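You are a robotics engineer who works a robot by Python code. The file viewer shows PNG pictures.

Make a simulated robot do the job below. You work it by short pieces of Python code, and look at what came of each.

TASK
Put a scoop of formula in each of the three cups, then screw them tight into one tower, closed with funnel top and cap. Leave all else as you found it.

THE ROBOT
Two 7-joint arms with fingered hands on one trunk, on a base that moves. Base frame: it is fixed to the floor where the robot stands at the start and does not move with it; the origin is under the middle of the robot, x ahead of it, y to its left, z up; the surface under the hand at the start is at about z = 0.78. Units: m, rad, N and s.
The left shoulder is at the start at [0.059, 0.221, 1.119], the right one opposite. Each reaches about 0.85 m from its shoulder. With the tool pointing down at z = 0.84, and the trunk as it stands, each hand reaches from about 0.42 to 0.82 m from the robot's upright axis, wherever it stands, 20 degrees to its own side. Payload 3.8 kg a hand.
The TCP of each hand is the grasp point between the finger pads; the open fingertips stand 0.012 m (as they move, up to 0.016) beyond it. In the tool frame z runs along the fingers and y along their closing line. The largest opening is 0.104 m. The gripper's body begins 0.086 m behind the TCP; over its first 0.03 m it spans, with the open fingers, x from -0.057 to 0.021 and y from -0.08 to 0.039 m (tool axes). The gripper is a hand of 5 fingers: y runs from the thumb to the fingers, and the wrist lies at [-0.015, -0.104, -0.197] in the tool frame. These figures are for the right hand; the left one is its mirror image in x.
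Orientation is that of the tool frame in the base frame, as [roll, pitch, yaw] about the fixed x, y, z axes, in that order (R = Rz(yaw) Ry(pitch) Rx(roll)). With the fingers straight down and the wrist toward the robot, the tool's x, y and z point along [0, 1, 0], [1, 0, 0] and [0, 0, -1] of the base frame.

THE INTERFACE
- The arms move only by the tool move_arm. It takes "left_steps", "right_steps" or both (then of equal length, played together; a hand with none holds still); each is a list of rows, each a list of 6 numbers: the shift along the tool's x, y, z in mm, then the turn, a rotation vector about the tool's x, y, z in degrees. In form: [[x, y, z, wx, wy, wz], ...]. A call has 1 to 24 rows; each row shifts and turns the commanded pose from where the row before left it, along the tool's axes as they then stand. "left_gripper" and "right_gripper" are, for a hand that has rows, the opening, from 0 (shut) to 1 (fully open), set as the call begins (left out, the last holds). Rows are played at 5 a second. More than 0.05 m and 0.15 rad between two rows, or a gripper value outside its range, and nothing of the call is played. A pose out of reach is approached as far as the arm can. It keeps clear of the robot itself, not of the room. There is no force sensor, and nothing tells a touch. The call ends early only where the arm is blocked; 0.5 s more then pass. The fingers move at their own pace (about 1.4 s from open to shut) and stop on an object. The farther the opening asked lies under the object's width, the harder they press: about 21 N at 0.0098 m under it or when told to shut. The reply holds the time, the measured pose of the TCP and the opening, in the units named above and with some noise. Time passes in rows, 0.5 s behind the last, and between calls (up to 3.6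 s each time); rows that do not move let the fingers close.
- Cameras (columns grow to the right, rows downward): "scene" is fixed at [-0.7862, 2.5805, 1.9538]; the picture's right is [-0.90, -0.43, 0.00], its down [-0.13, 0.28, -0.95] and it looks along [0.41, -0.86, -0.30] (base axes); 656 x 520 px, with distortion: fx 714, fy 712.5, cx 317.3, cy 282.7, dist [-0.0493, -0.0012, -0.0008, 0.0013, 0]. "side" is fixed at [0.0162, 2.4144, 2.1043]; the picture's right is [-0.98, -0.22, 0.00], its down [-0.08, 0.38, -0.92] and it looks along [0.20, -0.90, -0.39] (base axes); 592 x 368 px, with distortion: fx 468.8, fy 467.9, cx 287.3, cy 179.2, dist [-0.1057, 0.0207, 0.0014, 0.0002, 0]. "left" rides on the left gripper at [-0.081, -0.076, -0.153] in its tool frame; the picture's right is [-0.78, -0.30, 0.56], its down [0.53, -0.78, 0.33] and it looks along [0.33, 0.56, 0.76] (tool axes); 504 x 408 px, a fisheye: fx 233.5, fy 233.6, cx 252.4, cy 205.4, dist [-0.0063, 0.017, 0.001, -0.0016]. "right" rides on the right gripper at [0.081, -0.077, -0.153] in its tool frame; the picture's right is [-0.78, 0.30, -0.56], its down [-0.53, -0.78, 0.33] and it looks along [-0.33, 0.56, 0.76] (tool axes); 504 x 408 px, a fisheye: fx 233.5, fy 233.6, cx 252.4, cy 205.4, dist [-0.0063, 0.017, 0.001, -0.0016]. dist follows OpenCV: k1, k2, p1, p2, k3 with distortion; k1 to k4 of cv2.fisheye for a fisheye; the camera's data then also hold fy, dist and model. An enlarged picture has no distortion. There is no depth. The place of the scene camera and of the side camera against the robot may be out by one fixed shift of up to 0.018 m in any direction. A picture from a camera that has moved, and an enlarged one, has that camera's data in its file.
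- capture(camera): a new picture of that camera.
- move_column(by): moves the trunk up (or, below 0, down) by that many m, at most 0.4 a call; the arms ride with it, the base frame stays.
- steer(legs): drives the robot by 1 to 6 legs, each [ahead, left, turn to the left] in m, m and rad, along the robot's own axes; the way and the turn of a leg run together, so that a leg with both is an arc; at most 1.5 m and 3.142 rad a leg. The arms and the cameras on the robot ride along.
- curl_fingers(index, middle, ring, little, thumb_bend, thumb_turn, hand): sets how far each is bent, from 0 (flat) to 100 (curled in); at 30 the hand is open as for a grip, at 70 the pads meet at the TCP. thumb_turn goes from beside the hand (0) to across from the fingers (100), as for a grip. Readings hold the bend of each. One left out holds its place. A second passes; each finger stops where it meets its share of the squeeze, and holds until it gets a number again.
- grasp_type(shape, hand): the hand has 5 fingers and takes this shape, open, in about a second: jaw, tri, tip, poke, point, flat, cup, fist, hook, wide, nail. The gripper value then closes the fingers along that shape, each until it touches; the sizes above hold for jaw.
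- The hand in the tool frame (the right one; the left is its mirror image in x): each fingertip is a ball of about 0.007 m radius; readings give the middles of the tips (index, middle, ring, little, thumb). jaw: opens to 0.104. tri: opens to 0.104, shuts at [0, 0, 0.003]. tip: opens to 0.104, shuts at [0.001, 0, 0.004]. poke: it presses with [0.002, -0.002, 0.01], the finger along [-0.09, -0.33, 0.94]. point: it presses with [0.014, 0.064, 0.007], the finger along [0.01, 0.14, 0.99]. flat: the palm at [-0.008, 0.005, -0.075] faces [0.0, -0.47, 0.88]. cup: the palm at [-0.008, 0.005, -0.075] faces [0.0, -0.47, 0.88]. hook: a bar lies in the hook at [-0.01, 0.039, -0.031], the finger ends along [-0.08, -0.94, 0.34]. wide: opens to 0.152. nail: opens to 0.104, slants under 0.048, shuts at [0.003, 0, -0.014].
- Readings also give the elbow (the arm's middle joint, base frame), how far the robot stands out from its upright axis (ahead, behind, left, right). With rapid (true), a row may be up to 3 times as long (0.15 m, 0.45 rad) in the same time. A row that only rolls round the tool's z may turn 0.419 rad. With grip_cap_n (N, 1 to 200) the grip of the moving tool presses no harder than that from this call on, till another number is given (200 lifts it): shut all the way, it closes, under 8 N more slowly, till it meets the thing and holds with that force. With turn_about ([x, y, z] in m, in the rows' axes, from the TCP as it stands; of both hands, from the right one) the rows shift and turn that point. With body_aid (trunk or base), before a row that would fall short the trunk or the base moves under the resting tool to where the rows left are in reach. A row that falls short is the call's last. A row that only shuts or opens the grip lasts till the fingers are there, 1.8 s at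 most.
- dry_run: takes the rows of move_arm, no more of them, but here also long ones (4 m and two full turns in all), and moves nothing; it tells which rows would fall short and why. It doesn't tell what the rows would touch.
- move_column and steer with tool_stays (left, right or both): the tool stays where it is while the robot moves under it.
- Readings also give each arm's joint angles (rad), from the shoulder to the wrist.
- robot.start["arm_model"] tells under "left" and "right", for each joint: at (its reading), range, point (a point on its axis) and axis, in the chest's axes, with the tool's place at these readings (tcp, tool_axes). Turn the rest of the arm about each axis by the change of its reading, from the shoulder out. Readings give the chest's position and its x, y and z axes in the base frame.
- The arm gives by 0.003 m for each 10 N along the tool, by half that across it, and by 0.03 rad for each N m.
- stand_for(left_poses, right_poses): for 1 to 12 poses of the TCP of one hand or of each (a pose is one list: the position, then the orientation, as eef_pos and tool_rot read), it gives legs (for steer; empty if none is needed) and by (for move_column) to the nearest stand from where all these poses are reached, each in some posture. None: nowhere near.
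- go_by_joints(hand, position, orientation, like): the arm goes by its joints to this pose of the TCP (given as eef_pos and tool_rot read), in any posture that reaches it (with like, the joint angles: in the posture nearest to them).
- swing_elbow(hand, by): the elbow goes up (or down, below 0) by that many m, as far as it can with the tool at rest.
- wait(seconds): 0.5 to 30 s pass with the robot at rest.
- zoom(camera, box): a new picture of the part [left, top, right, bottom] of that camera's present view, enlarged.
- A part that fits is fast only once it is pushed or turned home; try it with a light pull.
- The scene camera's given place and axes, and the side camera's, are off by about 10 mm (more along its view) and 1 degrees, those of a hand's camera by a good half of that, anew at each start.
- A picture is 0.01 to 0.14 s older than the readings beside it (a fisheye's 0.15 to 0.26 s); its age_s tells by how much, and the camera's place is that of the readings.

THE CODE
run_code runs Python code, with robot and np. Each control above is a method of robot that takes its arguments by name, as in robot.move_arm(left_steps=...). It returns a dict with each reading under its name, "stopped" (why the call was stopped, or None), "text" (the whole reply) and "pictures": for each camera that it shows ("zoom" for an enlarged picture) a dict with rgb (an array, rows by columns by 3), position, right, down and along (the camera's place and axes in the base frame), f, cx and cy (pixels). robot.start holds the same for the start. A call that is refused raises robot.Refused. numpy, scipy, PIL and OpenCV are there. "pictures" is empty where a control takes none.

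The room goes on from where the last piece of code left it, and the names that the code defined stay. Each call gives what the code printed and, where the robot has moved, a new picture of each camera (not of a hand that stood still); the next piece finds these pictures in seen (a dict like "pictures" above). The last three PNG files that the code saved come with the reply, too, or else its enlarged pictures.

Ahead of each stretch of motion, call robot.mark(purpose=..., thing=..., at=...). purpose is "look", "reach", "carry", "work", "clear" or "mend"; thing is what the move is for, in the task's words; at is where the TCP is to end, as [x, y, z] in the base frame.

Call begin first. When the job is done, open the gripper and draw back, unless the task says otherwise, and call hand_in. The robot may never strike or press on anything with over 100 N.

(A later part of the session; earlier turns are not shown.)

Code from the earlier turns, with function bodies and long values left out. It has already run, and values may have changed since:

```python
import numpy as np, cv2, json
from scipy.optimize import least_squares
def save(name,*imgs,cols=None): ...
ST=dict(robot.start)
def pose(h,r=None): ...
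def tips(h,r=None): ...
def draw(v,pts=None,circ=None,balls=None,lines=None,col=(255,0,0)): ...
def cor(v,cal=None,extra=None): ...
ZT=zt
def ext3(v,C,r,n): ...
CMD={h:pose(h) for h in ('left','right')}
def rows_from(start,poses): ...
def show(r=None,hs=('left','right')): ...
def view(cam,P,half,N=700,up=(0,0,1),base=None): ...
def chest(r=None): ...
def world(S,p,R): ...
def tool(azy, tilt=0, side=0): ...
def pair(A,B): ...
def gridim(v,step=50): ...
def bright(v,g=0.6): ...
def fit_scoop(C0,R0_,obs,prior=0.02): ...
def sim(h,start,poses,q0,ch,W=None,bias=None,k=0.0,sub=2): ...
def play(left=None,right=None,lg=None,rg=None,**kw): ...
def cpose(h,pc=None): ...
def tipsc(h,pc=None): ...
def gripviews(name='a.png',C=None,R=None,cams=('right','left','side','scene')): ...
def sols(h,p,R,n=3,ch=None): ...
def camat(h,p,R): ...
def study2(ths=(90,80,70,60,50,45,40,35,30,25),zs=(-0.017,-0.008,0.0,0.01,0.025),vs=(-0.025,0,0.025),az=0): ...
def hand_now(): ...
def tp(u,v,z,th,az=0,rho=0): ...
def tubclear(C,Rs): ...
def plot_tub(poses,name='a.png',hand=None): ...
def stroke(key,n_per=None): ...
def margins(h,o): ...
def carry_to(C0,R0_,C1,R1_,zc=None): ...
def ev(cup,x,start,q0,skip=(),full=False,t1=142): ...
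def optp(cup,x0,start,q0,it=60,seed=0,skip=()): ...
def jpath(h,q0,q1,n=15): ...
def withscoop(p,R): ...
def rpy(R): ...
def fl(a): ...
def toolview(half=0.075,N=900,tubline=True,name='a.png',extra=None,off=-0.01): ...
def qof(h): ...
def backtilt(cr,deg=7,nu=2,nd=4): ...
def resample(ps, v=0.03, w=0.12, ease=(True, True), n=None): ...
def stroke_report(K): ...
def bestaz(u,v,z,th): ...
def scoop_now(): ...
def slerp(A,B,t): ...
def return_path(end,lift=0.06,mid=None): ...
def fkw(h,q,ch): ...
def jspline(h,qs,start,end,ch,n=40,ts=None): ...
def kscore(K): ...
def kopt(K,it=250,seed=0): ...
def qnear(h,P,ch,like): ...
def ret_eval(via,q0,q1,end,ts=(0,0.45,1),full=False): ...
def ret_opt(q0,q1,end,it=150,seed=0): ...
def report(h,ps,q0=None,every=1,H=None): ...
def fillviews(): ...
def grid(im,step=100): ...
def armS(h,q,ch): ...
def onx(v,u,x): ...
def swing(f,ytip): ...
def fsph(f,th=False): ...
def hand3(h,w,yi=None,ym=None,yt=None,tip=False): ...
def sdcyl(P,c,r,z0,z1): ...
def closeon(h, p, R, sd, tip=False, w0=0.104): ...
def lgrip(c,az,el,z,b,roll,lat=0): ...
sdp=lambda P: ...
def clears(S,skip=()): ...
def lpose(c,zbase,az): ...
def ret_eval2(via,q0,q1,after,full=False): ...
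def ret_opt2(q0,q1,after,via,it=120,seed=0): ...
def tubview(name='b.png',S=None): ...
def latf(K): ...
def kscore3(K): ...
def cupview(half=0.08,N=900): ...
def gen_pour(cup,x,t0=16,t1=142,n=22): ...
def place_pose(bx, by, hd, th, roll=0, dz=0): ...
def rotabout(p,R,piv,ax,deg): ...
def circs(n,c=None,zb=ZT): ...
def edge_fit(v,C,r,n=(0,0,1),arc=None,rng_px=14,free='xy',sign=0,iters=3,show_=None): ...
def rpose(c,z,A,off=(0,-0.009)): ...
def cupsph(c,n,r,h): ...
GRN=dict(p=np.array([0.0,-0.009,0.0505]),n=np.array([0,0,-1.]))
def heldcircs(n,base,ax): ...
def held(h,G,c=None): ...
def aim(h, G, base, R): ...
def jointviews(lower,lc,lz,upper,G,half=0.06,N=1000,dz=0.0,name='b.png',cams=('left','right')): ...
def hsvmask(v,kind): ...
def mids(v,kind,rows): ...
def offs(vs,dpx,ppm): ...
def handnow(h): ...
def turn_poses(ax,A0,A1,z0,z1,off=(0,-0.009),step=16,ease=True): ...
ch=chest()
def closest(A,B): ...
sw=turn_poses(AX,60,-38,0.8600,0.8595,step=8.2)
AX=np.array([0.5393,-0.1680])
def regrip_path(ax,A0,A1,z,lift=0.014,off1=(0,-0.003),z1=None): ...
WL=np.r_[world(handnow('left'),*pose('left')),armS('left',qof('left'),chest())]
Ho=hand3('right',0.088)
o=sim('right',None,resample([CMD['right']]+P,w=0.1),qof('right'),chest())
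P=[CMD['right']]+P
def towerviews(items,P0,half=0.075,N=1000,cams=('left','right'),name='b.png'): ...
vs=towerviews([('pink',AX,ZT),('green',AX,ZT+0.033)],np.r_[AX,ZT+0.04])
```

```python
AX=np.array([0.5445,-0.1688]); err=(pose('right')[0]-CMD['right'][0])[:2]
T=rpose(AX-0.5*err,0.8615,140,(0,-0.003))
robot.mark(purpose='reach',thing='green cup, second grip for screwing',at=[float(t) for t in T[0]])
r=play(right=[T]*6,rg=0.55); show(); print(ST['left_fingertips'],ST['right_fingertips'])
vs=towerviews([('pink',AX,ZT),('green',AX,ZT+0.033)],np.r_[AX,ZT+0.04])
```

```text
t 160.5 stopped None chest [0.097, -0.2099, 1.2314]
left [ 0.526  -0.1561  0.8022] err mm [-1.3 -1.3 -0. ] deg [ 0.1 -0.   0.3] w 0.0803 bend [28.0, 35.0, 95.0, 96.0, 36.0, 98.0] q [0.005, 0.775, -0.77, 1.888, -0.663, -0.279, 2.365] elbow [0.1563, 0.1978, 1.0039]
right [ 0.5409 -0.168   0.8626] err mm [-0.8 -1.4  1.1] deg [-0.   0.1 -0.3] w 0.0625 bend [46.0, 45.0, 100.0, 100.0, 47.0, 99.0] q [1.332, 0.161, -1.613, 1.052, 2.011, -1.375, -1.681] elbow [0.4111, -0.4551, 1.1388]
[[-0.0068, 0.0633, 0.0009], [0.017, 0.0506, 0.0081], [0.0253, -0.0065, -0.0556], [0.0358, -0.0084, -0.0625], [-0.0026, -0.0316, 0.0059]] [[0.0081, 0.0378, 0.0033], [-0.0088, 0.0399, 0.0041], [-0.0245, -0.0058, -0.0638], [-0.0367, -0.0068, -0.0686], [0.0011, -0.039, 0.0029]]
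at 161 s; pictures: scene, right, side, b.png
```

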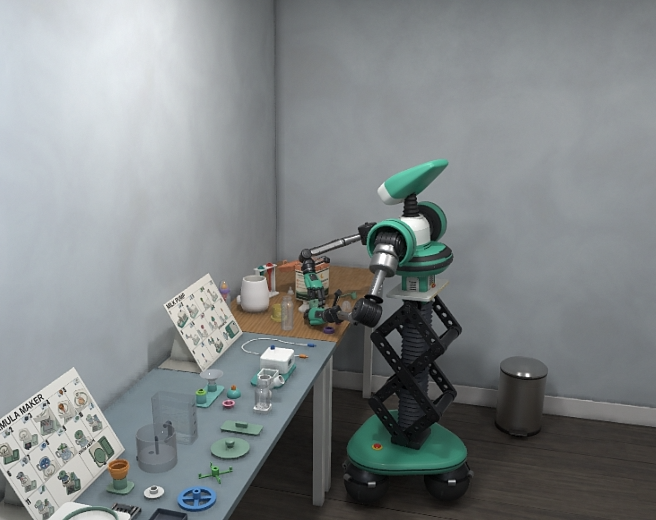

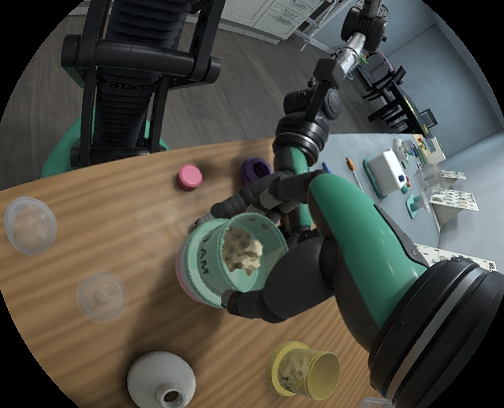

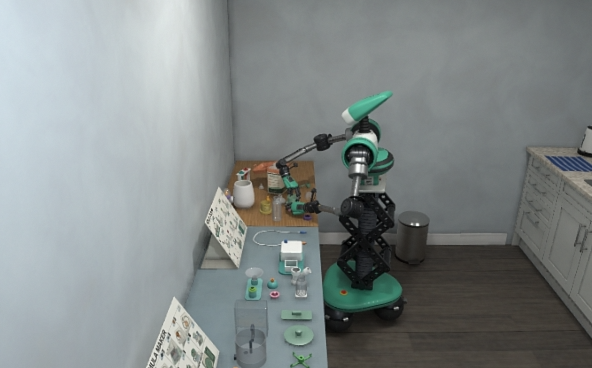

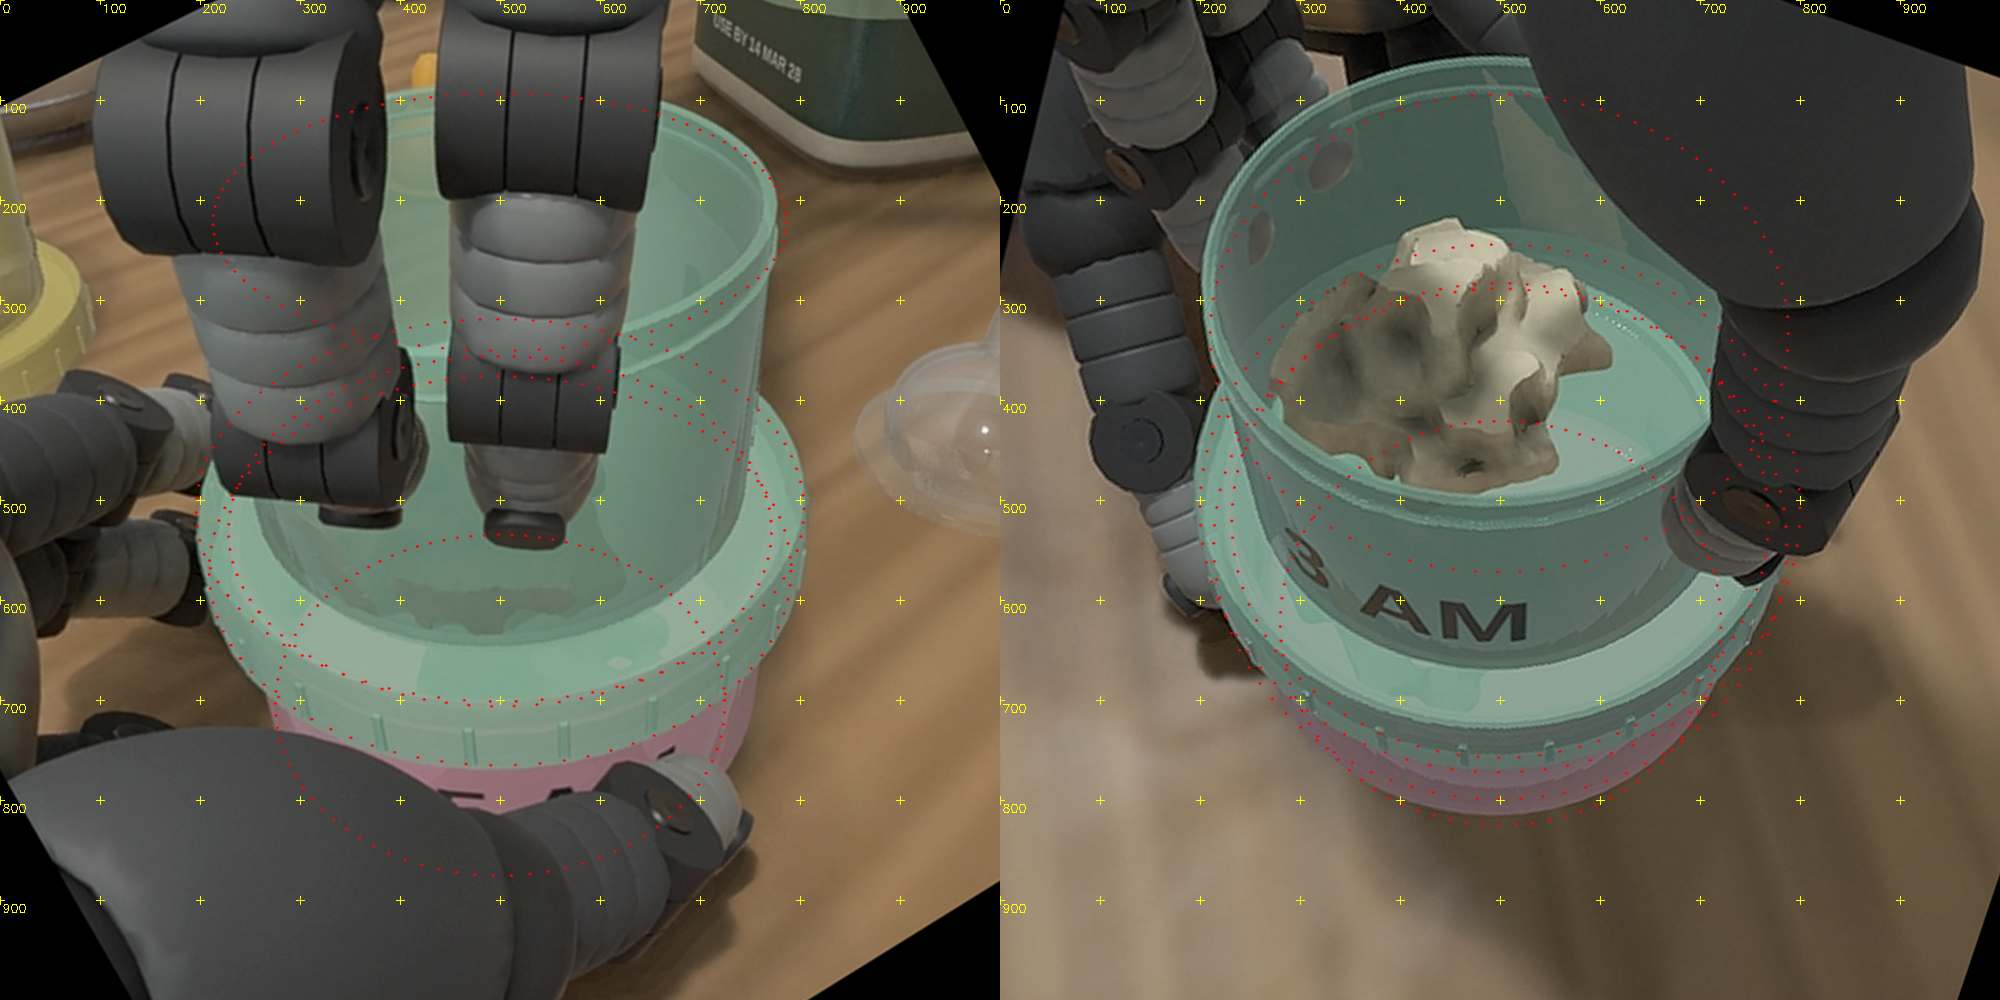

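```python
def fit_axis(B0,obs,camprior=0.0015,verbose=True):
    """obs: (view, height, radius, [l,r,t,b] with None); returns base centre and axis"""
    vsl=[]; 
    for o in obs:
        if not any(o[0] is v for v in vsl): vsl.append(o[0])
    cs=[cor(v) for v in vsl]
    def f(x):
        n=np.array([x[3],x[4],1.]); n/=np.linalg.norm(n); out=[]
        for v,h,r_,val in obs:
            k=[i for i,u in enumerate(vsl) if u is v][0]; C=B0+x[:3]+h*n+x[5+3*k:8+3*k]; e=ext3(cs[k],C,r_,n); s=cs[k]['f']/np.linalg.norm(C-cs[k]['position'])*0.0004
            out+=[(e[i]-val[i])/s for i in range(4) if val[i] is not None]
        return np.r_[out,x[:3]/0.02,x[3:5]/0.2,x[5:]/camprior]
    s=least_squares(f,np.zeros(5+3*len(vsl)),x_scale=[0.001]*3+[0.02]*2+[0.001]*3*len(vsl)); x=s.x; n=np.array([x[3],x[4],1.]); n/=np.linalg.norm(n)
    if verbose: print('res',np.round(s.fun[:-5-3*len(vsl)],1),'cam',np.round(x[5:]*1e3,1)); print('base',np.round(B0+x[:3],4),'lean deg',np.round(np.degrees(x[3:5]),1))
    return B0+x[:3],n
vl,vr=vs; HG=0.033
B,n=fit_axis(np.r_[AX,ZT],[(vr,HG+0.0555,0.0345,[204,None,55,507]),(vr,HG+0.011,0.0437,[196,None,None,None]),(vr,HG,0.0437,[None,None,None,768]),(vr,0,0.0378,[None,None,None,815]),
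  (vl,HG+0.0555,0.0345,[None,779,88,None]),(vl,HG+0.011,0.0437,[197,806,None,None]),(vl,HG,0.0437,[None,None,None,770])])
pr,Rr=pose('right'); print('axis at the grip',B+n*0.079,'tcp',pr)
```

```text
res [-0.1  0.7 -0.2 -0.   1.3 -1.4 -0.7 -1.   0.5  0.2  0.5] cam [ 0.5  0.6  1.8 -0.5 -0.6 -1.8]
base [ 0.5442 -0.1696  0.7832] lean deg [-0.8  2.8]
axis at the grip [ 0.5432 -0.1658  0.8621] tcp [ 0.5409 -0.168   0.8626]
at 161 s; pictures: none, as the robot has not moved
```

```python
AX=np.array([0.5436,-0.1688]); OFF=(-0.0025,0.0)
T=rpose(AX,0.8570,140,OFF); print(T[0]-CMD['right'][0])
P=[(0.5*(CMD['right'][0]+T[0]),T[1]),T]+turn_poses(AX,140,60,0.8570,0.8562,OFF,step=8.2)
WL=np.r_[world(handnow('left'),*pose('left')),armS('left',qof('left'),chest())]; H=handnow('right')
print([closest(WL,world(H,a[0]+[0,0,0.002],a[1])) for a in P])
robot.mark(purpose='work',thing='screw the green cup onto the pink cup',at=[float(t) for t in P[-1][0]])
r=play(right=P); show(); print(ST['left_fingertips'],ST['right_fingertips'])
vs=towerviews([('pink',AX,ZT),('green',AX,ZT+0.033)],np.r_[AX,ZT+0.04])
```

```text
[ 0.0003 -0.0041 -0.0045]
[(22, 71, 23), (24, 71, 23), (21, 71, 23), (17, 71, 23), (12, 70, 23), (9, 70, 23), (7, 1, 23), (6, 2, 23), (6, 3, 25), (7, 4, 25), (8, 6, 26), (9, 6, 26), (10, 7, 27)]
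t 163.8 stopped None chest [0.0965, -0.2098, 1.2315]
left [ 0.5258 -0.1565  0.802 ] err mm [-1.5 -1.7 -0.2] deg [0.1 0.1 0.1] w 0.0798 bend [28.0, 35.0, 95.0, 96.0, 36.0, 99.0] q [0.009, 0.775, -0.775, 1.885, -0.658, -0.278, 2.363] elbow [0.1546, 0.1989, 1.0035]
right [ 0.541  -0.168   0.8587] err mm [-0.4 -0.5  2.5] deg [-0.  -0.2  0.1] w 0.0623 bend [46.0, 45.0, 100.0, 100.0, 47.0, 99.0] q [1.473, 0.504, -1.885, 1.772, 1.059, -0.606, 0.442] elbow [0.3939, -0.5536, 1.1755]
[[-0.0071, 0.0633, 0.001], [0.0157, 0.0515, 0.008], [0.0253, -0.0065, -0.0556], [0.0358, -0.0084, -0.0625], [-0.0016, -0.0314, 0.0064]] [[0.0083, 0.0389, 0.0039], [-0.0088, 0.0399, 0.0041], [-0.0256, -0.0048, -0.0648], [-0.037, -0.0044, -0.0704], [0.0002, -0.039, 0.0031]]
at 164 s; pictures: scene, right, side, b.png
```

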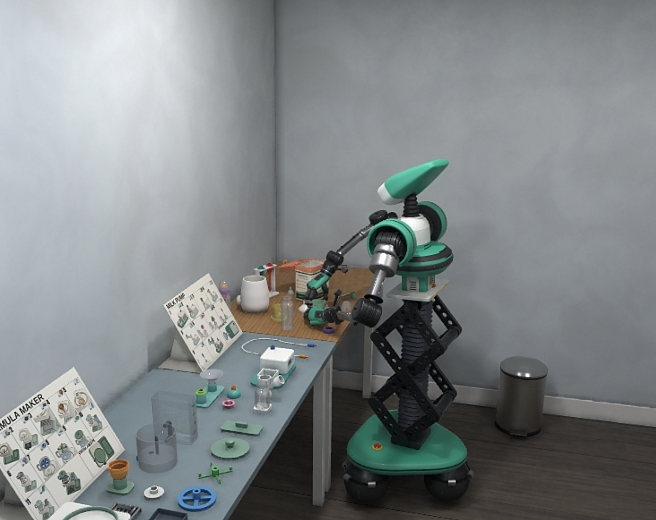

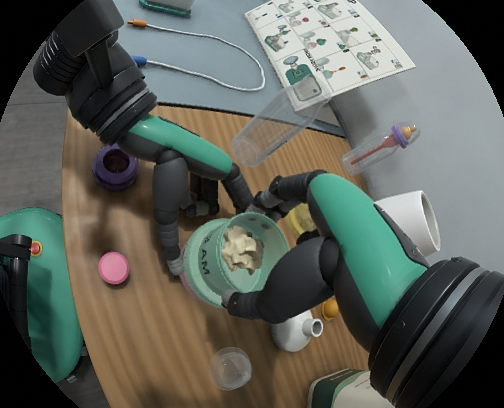

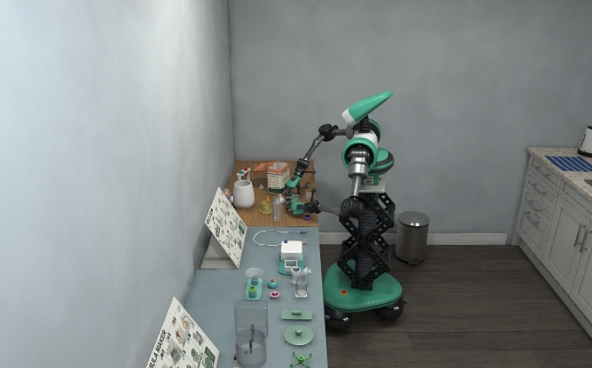

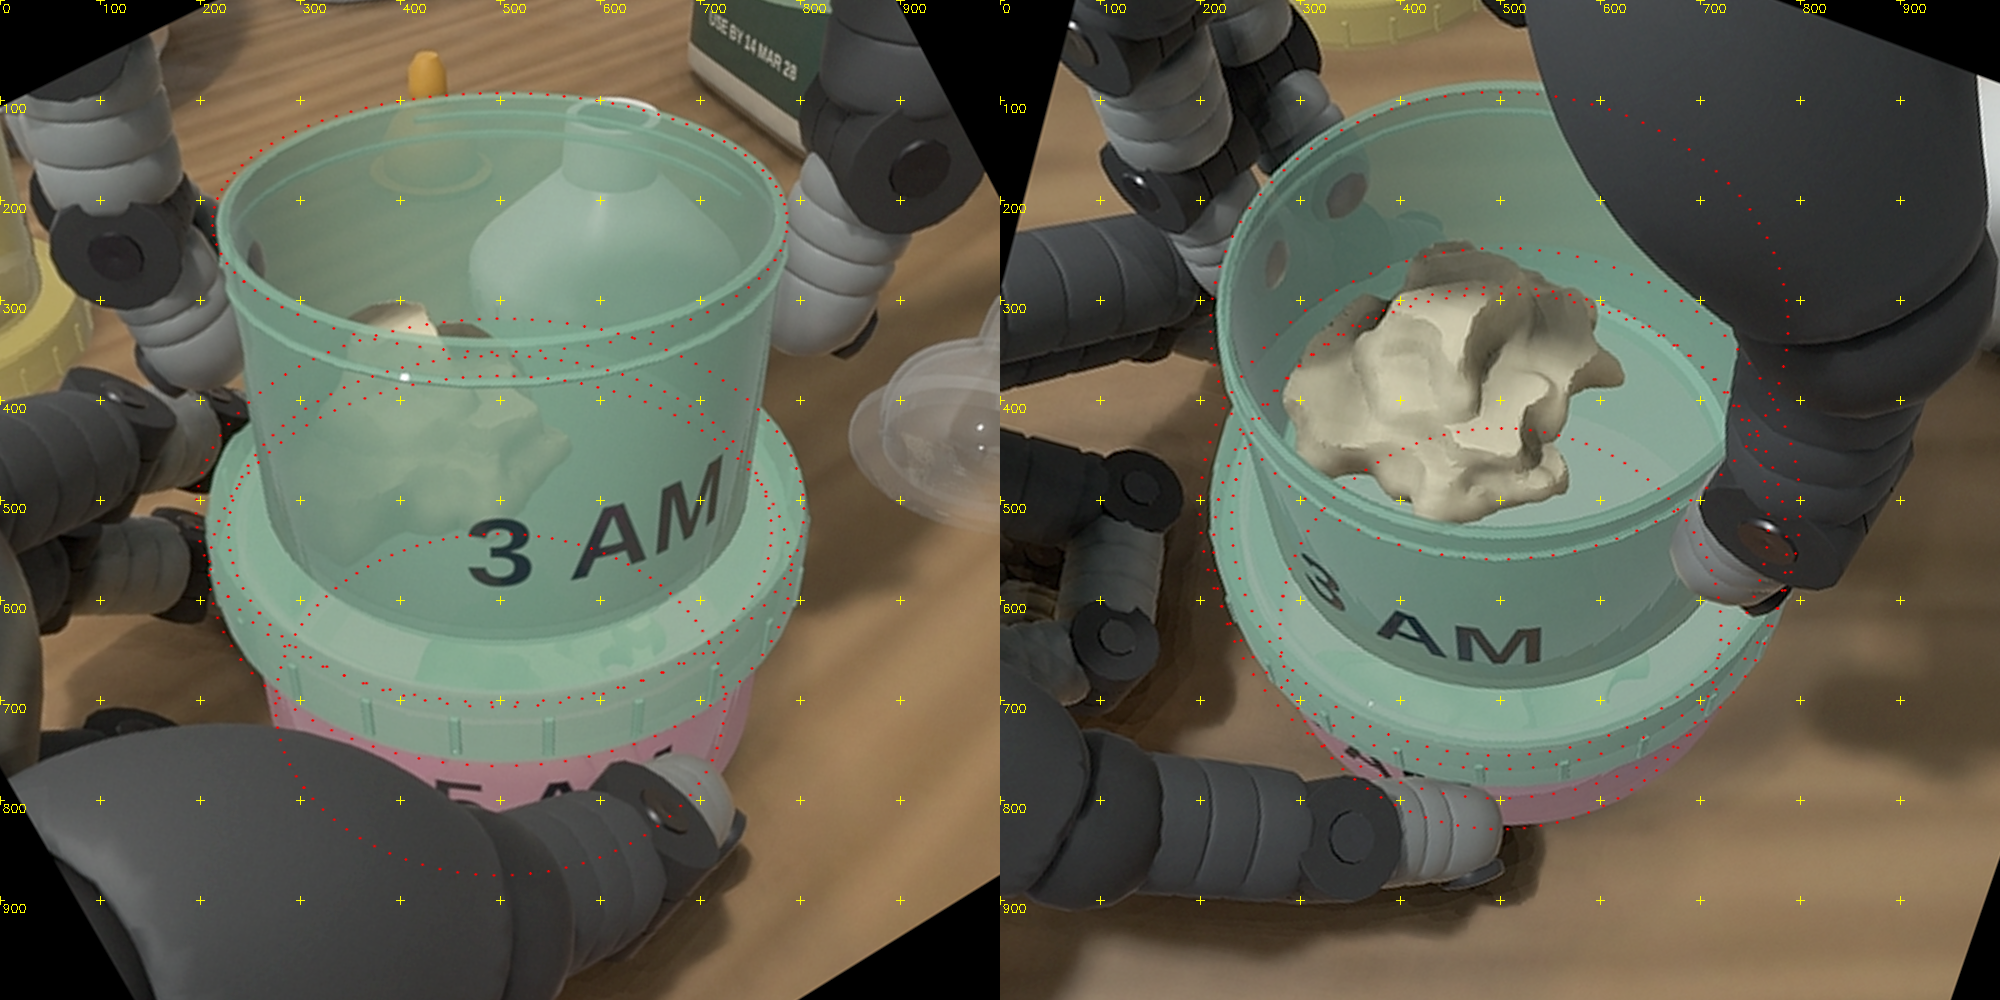

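```python
import inspect
print(AX, OFF, CMD['right'], pose('right'), pose('left'))
print(qof('right'))
```

```text
[ 0.5436 -0.1688] (-0.0025, 0.0) (array([ 0.5414, -0.1676,  0.8562]), array([[-0.866,  0.5  ,  0.   ],
       [ 0.5  ,  0.866,  0.   ],
       [ 0.   ,  0.   , -1.   ]])) (array([ 0.541 , -0.168 ,  0.8587]), array([[-0.8665,  0.4991,  0.0043],
       [ 0.4991,  0.8665, -0.0006],
       [-0.004 ,  0.0016, -1.    ]])) (array([ 0.5258, -0.1565,  0.802 ]), array([[-0.0534,  0.9643,  0.2592],
       [ 0.5536,  0.2447, -0.796 ],
       [-0.8311,  0.101 , -0.5469]]))
[ 1.473  0.504 -1.885  1.772  1.059 -0.606  0.442]
at 164 s; pictures: none, as the robot has not moved
```

```python
ps=turn_poses(AX,60,12,0.8562,0.8558,OFF,step=8.2)
o=sim('right',None,ps,qof('right'),ch); print(np.round(np.array(o)[:,:7],2)); 
vs0=towerviews([('pink',AX,ZT),('green',AX,ZT+0.032)],np.r_[AX,ZT+0.045])
```

```text
[[ 1.45  0.5  -1.87  1.77  0.98 -0.64  0.55]
 [ 1.41  0.5  -1.84  1.8   0.82 -0.73  0.77]
 [ 1.37  0.49 -1.8   1.83  0.7  -0.84  0.95]
 [ 1.33  0.47 -1.78  1.84  0.62 -0.96  1.11]
 [ 1.3   0.44 -1.75  1.84  0.56 -1.07  1.25]
 [ 1.28  0.41 -1.73  1.84  0.52 -1.19  1.38]
 [ 1.26  0.38 -1.73  1.83  0.51 -1.25  1.45]]
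at 164 s; pictures: b.png
```

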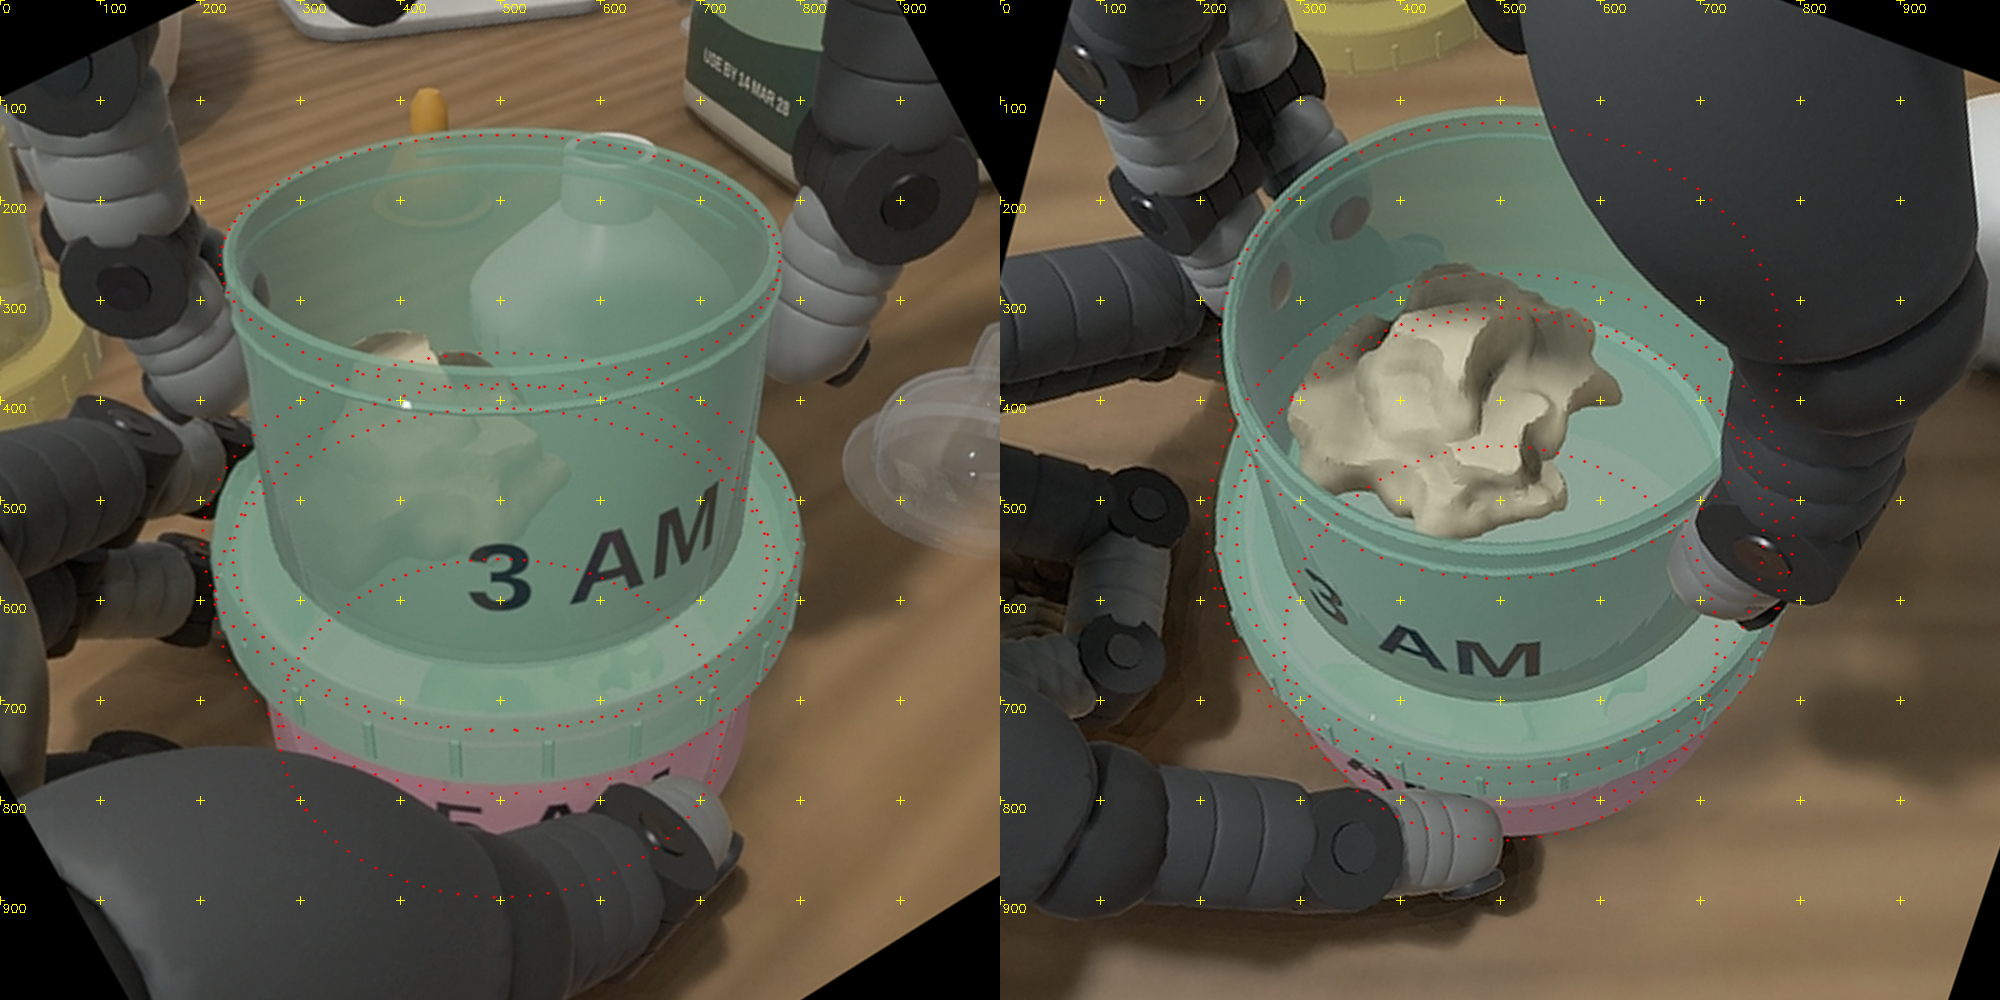

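```python
robot.mark(purpose='work',thing='screw the green cup onto the pink cup',at=[0.5436,-0.1688,0.856])
r=play(right=ps); show(r)
vs1=towerviews([('pink',AX,ZT),('green',AX,ZT+0.032)],np.r_[AX,ZT+0.045])
```

```text
t 165.7 stopped None chest [0.0967, -0.2098, 1.2314]
left [ 0.5259 -0.1566  0.8019] err mm [-1.4 -1.8 -0.3] deg [ 0.2 -0.   0. ] w 0.0795 bend [28.0, 35.0, 95.0, 96.0, 36.0, 99.0] q [0.009, 0.775, -0.775, 1.885, -0.66, -0.278, 2.363] elbow [0.1546, 0.1989, 1.0035]
right [ 0.5425 -0.168   0.8577] err mm [-0.6 -1.6  1.9] deg [ 0.1 -0.3  0.1] w 0.062 bend [46.0, 45.0, 100.0, 100.0, 47.0, 99.0] q [1.276, 0.391, -1.724, 1.848, 0.508, -1.258, 1.45] elbow [0.3927, -0.5217, 1.1243]
at 166 s; pictures: scene, right, side, b.png
```

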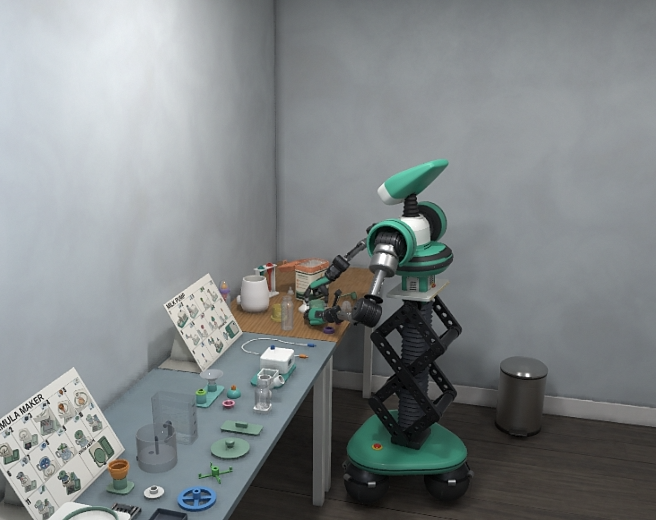

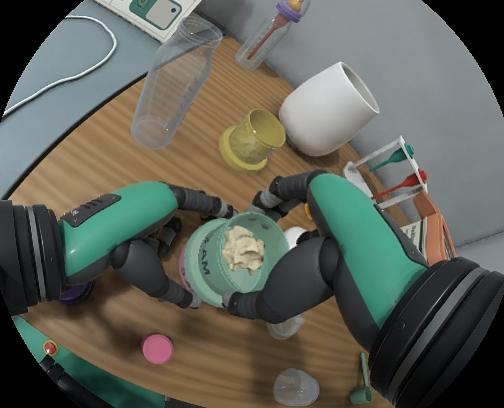

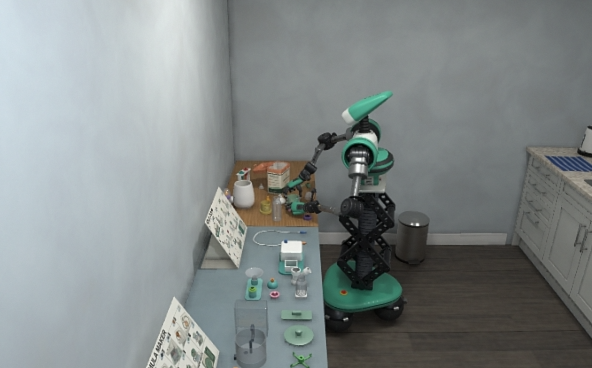

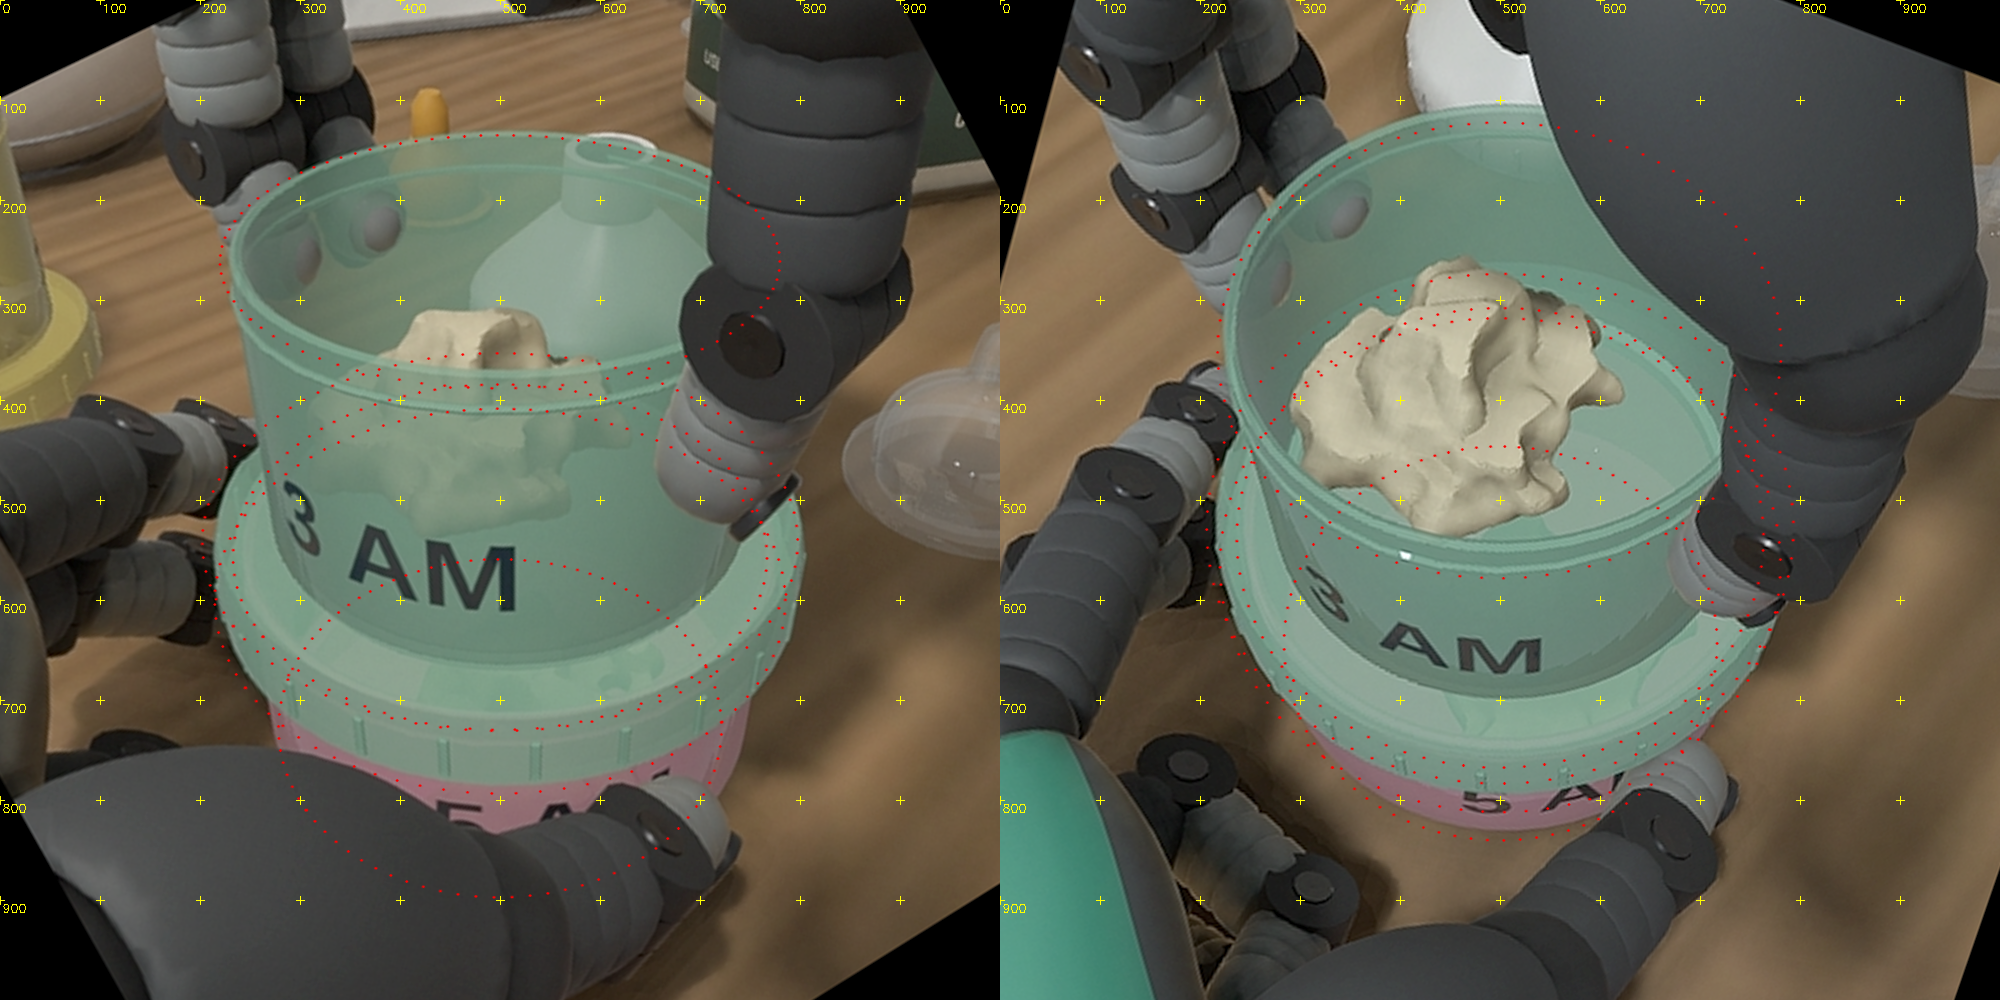

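```python
ps=turn_poses(AX,12,-36,0.8558,0.8553,OFF,step=8.2)
o=sim('right',None,ps,qof('right'),ch); print(np.round(np.array(o)[:,:7],2), margins('right',o).min())
r=play(right=ps); show(r)
vs2=towerviews([('pink',AX,ZT),('green',AX,ZT+0.032)],np.r_[AX,ZT+0.045])
```

```text
[[ 1.26  0.37 -1.72  1.82  0.5  -1.3   1.5 ]
 [ 1.24  0.32 -1.7   1.79  0.49 -1.4   1.61]
 [ 1.21  0.28 -1.68  1.76  0.48 -1.51  1.71]
 [ 1.19  0.23 -1.66  1.71  0.49 -1.6   1.81]
 [ 1.17  0.18 -1.63  1.66  0.49 -1.69  1.9 ]
 [ 1.15  0.13 -1.61  1.6   0.5  -1.77  1.99]
 [ 1.14  0.11 -1.59  1.56  0.51 -1.81  2.04]] 0.19593060203316082
t 167.7 stopped None chest [0.0966, -0.2098, 1.2319]
left [ 0.5259 -0.1567  0.8018] err mm [-1.4 -1.9 -0.4] deg [ 0.2 -0.   0. ] w 0.0792 bend [28.0, 35.0, 95.0, 96.0, 36.0, 99.0] q [0.007, 0.773, -0.773, 1.883, -0.663, -0.274, 2.363] elbow [0.1524, 0.1983, 1.0045]
right [ 0.5441 -0.1669  0.8578] err mm [-1.  -0.1  2.5] deg [-0.1 -0.3  0.1] w 0.062 bend [45.0, 45.0, 100.0, 100.0, 47.0, 99.0] q [1.141, 0.108, -1.588, 1.578, 0.506, -1.826, 2.035] elbow [0.3902, -0.4408, 1.0889]
at 168 s; pictures: scene, right, side, b.png
```

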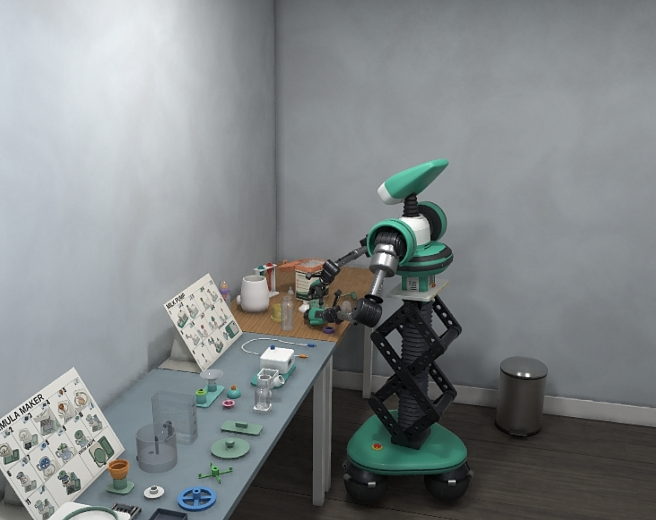

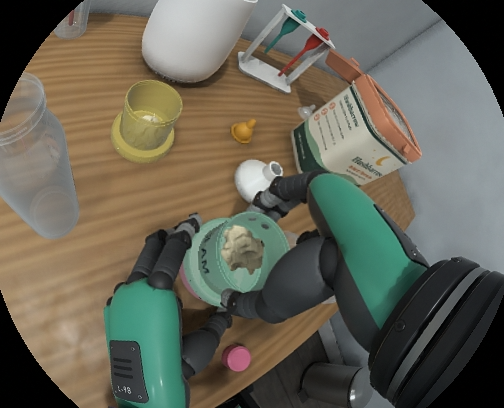

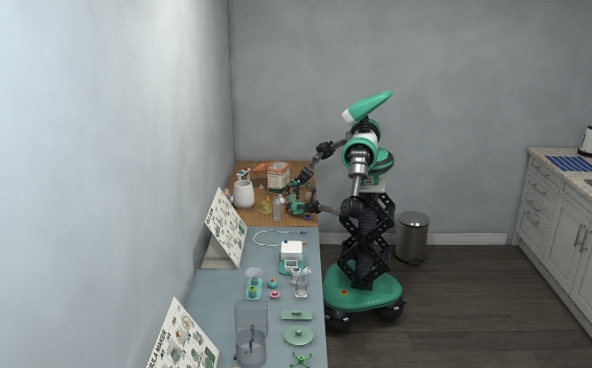

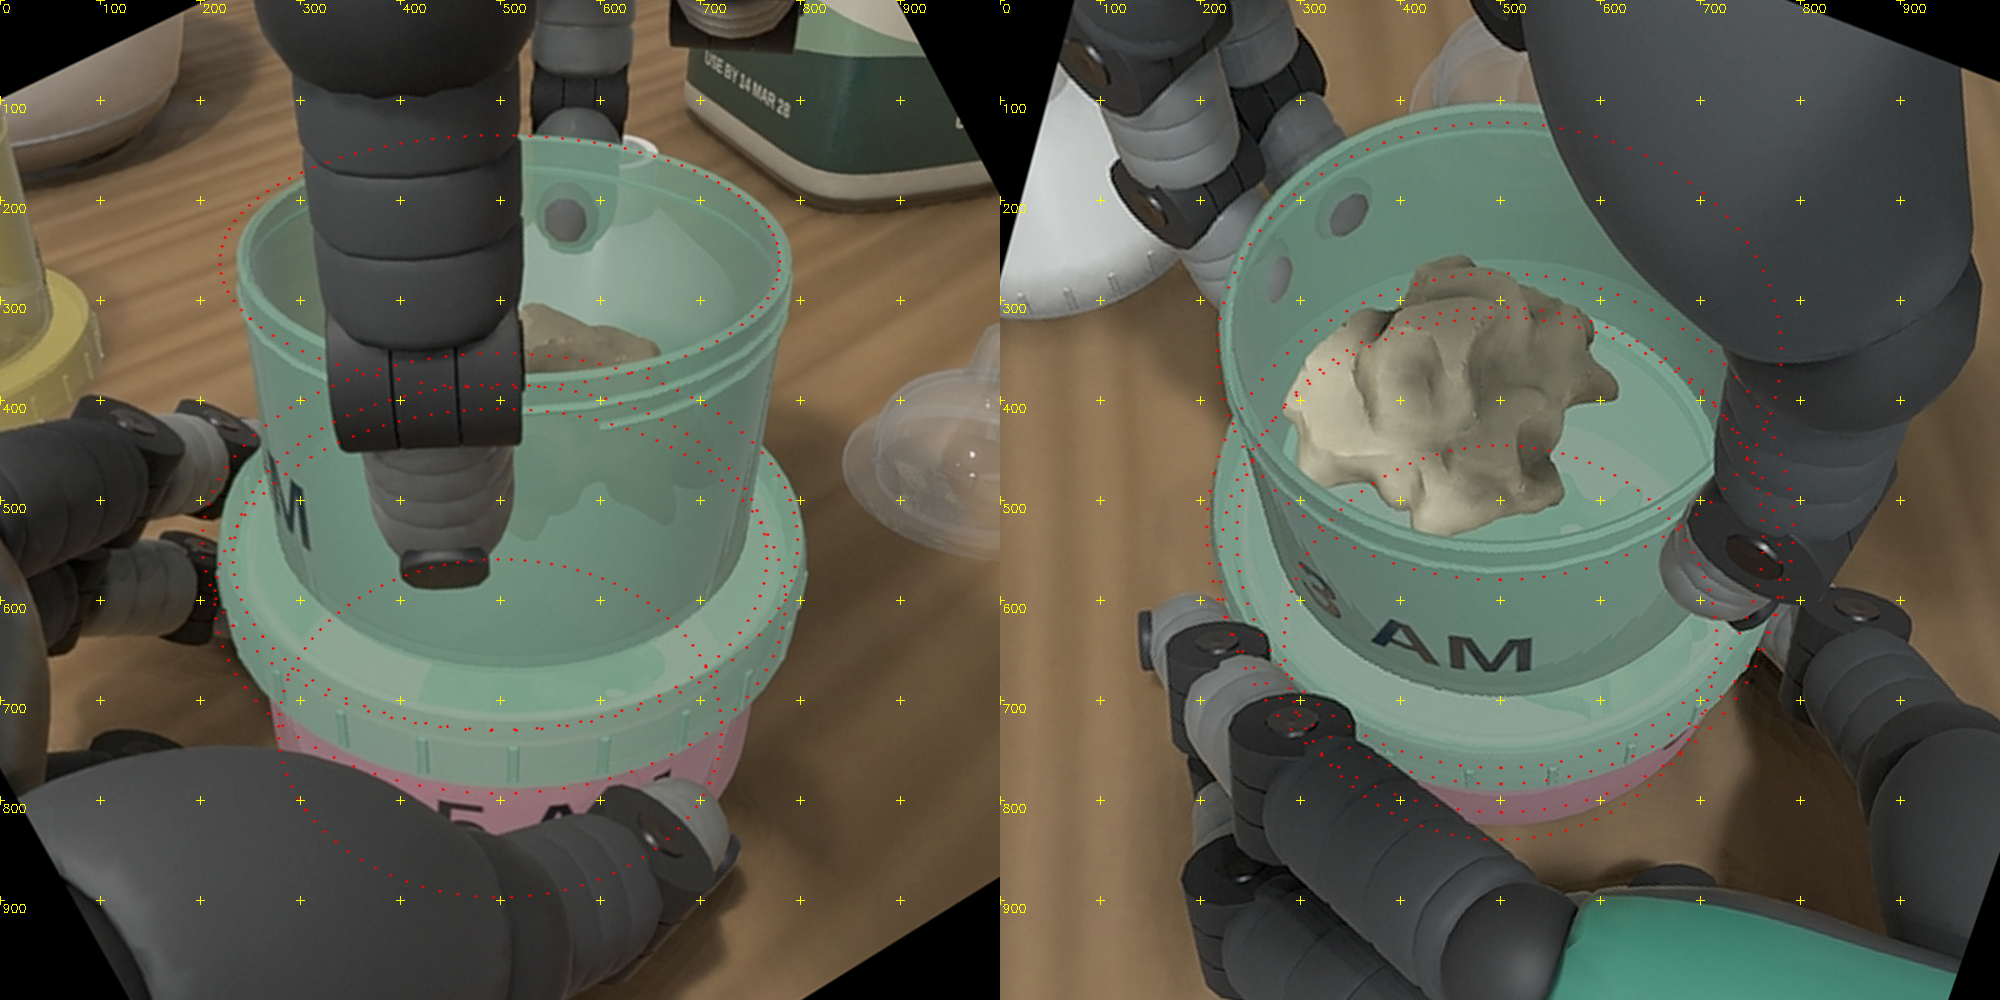

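```python
ps=[CMD['right']]+regrip_path(AX,-36,140,0.8578,lift=0.014,off1=OFF)
o=sim('right',None,ps,qof('right'),ch); print(np.round(np.array(o)[:,:7],2), margins('right',o).min())
print(np.round(rows_from(CMD['right'],ps),1))
print(tips('left'))
```

```text
[[ 1.14  0.11 -1.59  1.56  0.5  -1.81  2.03]
 [ 1.14  0.11 -1.59  1.56  0.51 -1.81  2.03]
 [ 1.14  0.11 -1.59  1.57  0.51 -1.82  2.03]
 [ 1.14  0.11 -1.59  1.58  0.51 -1.82  2.04]
 [ 1.16  0.14 -1.59  1.62  0.51 -1.79  1.99]
 [ 1.19  0.19 -1.61  1.69  0.51 -1.73  1.89]
 [ 1.24  0.31 -1.66  1.8   0.5  -1.5   1.66]
 [ 1.28  0.41 -1.7   1.86  0.54 -1.25  1.4 ]
 [ 1.34  0.49 -1.74  1.87  0.66 -0.98  1.07]
 [ 1.43  0.52 -1.81  1.81  0.92 -0.72  0.64]
 [ 1.53  0.49 -1.92  1.71  1.42 -0.55 -0.  ]
 [ 1.54  0.44 -1.91  1.56  1.92 -0.64 -0.72]
 [ 1.45  0.36 -1.8   1.38  2.08 -0.91 -1.17]
 [ 1.42  0.24 -1.75  1.18  2.14 -1.17 -1.52]
 [ 1.4   0.18 -1.75  1.08  2.14 -1.27 -1.66]
 [ 1.39  0.15 -1.75  1.03  2.14 -1.31 -1.74]] 0.1879541542562766
[[  0.    0.    0.    0.    0.    0. ]
 [  0.    0.   -1.2   0.    0.    0. ]
 [ -1.    0.   -1.3   0.    0.    0. ]
 [ -1.   -0.    0.    0.    0.    0. ]
 [ -0.5   0.   -5.6   0.    0.   -4. ]
 [  0.    0.   -8.4   0.    0.   -8. ]
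 [  0.    0.    0.    0.    0.  -19. ]
 [  0.    0.    0.    0.    0.  -19. ]
 [  0.    0.    0.    0.    0.  -19. ]
 [  0.    0.    0.    0.    0.  -19. ]
 [  0.    0.    0.    0.    0.  -19. ]
 [  0.    0.    0.    0.    0.  -19. ]
 [  0.    0.    0.    0.    0.  -19. ]
 [  0.    0.    0.    0.    0.  -19. ]
 [  1.2  -0.2   8.4   0.    0.   -8. ]
 [  1.2  -0.2   5.6   0.    0.   -4. ]]
[[ 0.5876 -0.146   0.8137]
 [ 0.5768 -0.1418  0.7897]
 [ 0.5039 -0.1     0.8105]
 [ 0.4997 -0.0892  0.8054]
 [ 0.4975 -0.1704  0.7967]]
at 168 s; pictures: none, as the robot has not moved
```

```python
L=world(handnow('left'),*pose('left'))
print([closest(world(hand3('right',0.0884),*a),L)[0] for a in ps])
robot.mark(purpose='reach',thing='green cup, new grip for screwing it on',at=[0.5436,-0.1688,0.858])
r=play(right=ps,rg=0.85); show(r)
vs3=towerviews([('pink',AX,ZT),('green',AX,ZT+0.0315)],np.r_[AX,ZT+0.045])
```

```text
[19, 20, 21, 21, 25, 32, 39, 29, 20, 13, 8, 8, 9, 15, 17, 19]
t 172.6 stopped None chest [0.0974, -0.2092, 1.2324]
left [ 0.5262 -0.1566  0.8018] err mm [-1.1 -1.8 -0.4] deg [0.  0.1 0.3] w 0.0788 bend [28.0, 35.0, 95.0, 96.0, 36.0, 99.0] q [0.005, 0.771, -0.771, 1.881, -0.663, -0.276, 2.365] elbow [0.1524, 0.1983, 1.0045]
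right [ 0.539  -0.1721  0.8583] err mm [-3.  -1.4  0.5] deg [0.1 0.2 0.1] w 0.0873 bend [36.0, 36.0, 95.0, 96.0, 37.0, 98.0] q [1.333, 0.169, -1.639, 1.056, 2.032, -1.361, -1.702] elbow [0.4106, -0.4585, 1.1427]
at 173 s; pictures: scene, right, side, b.png
```

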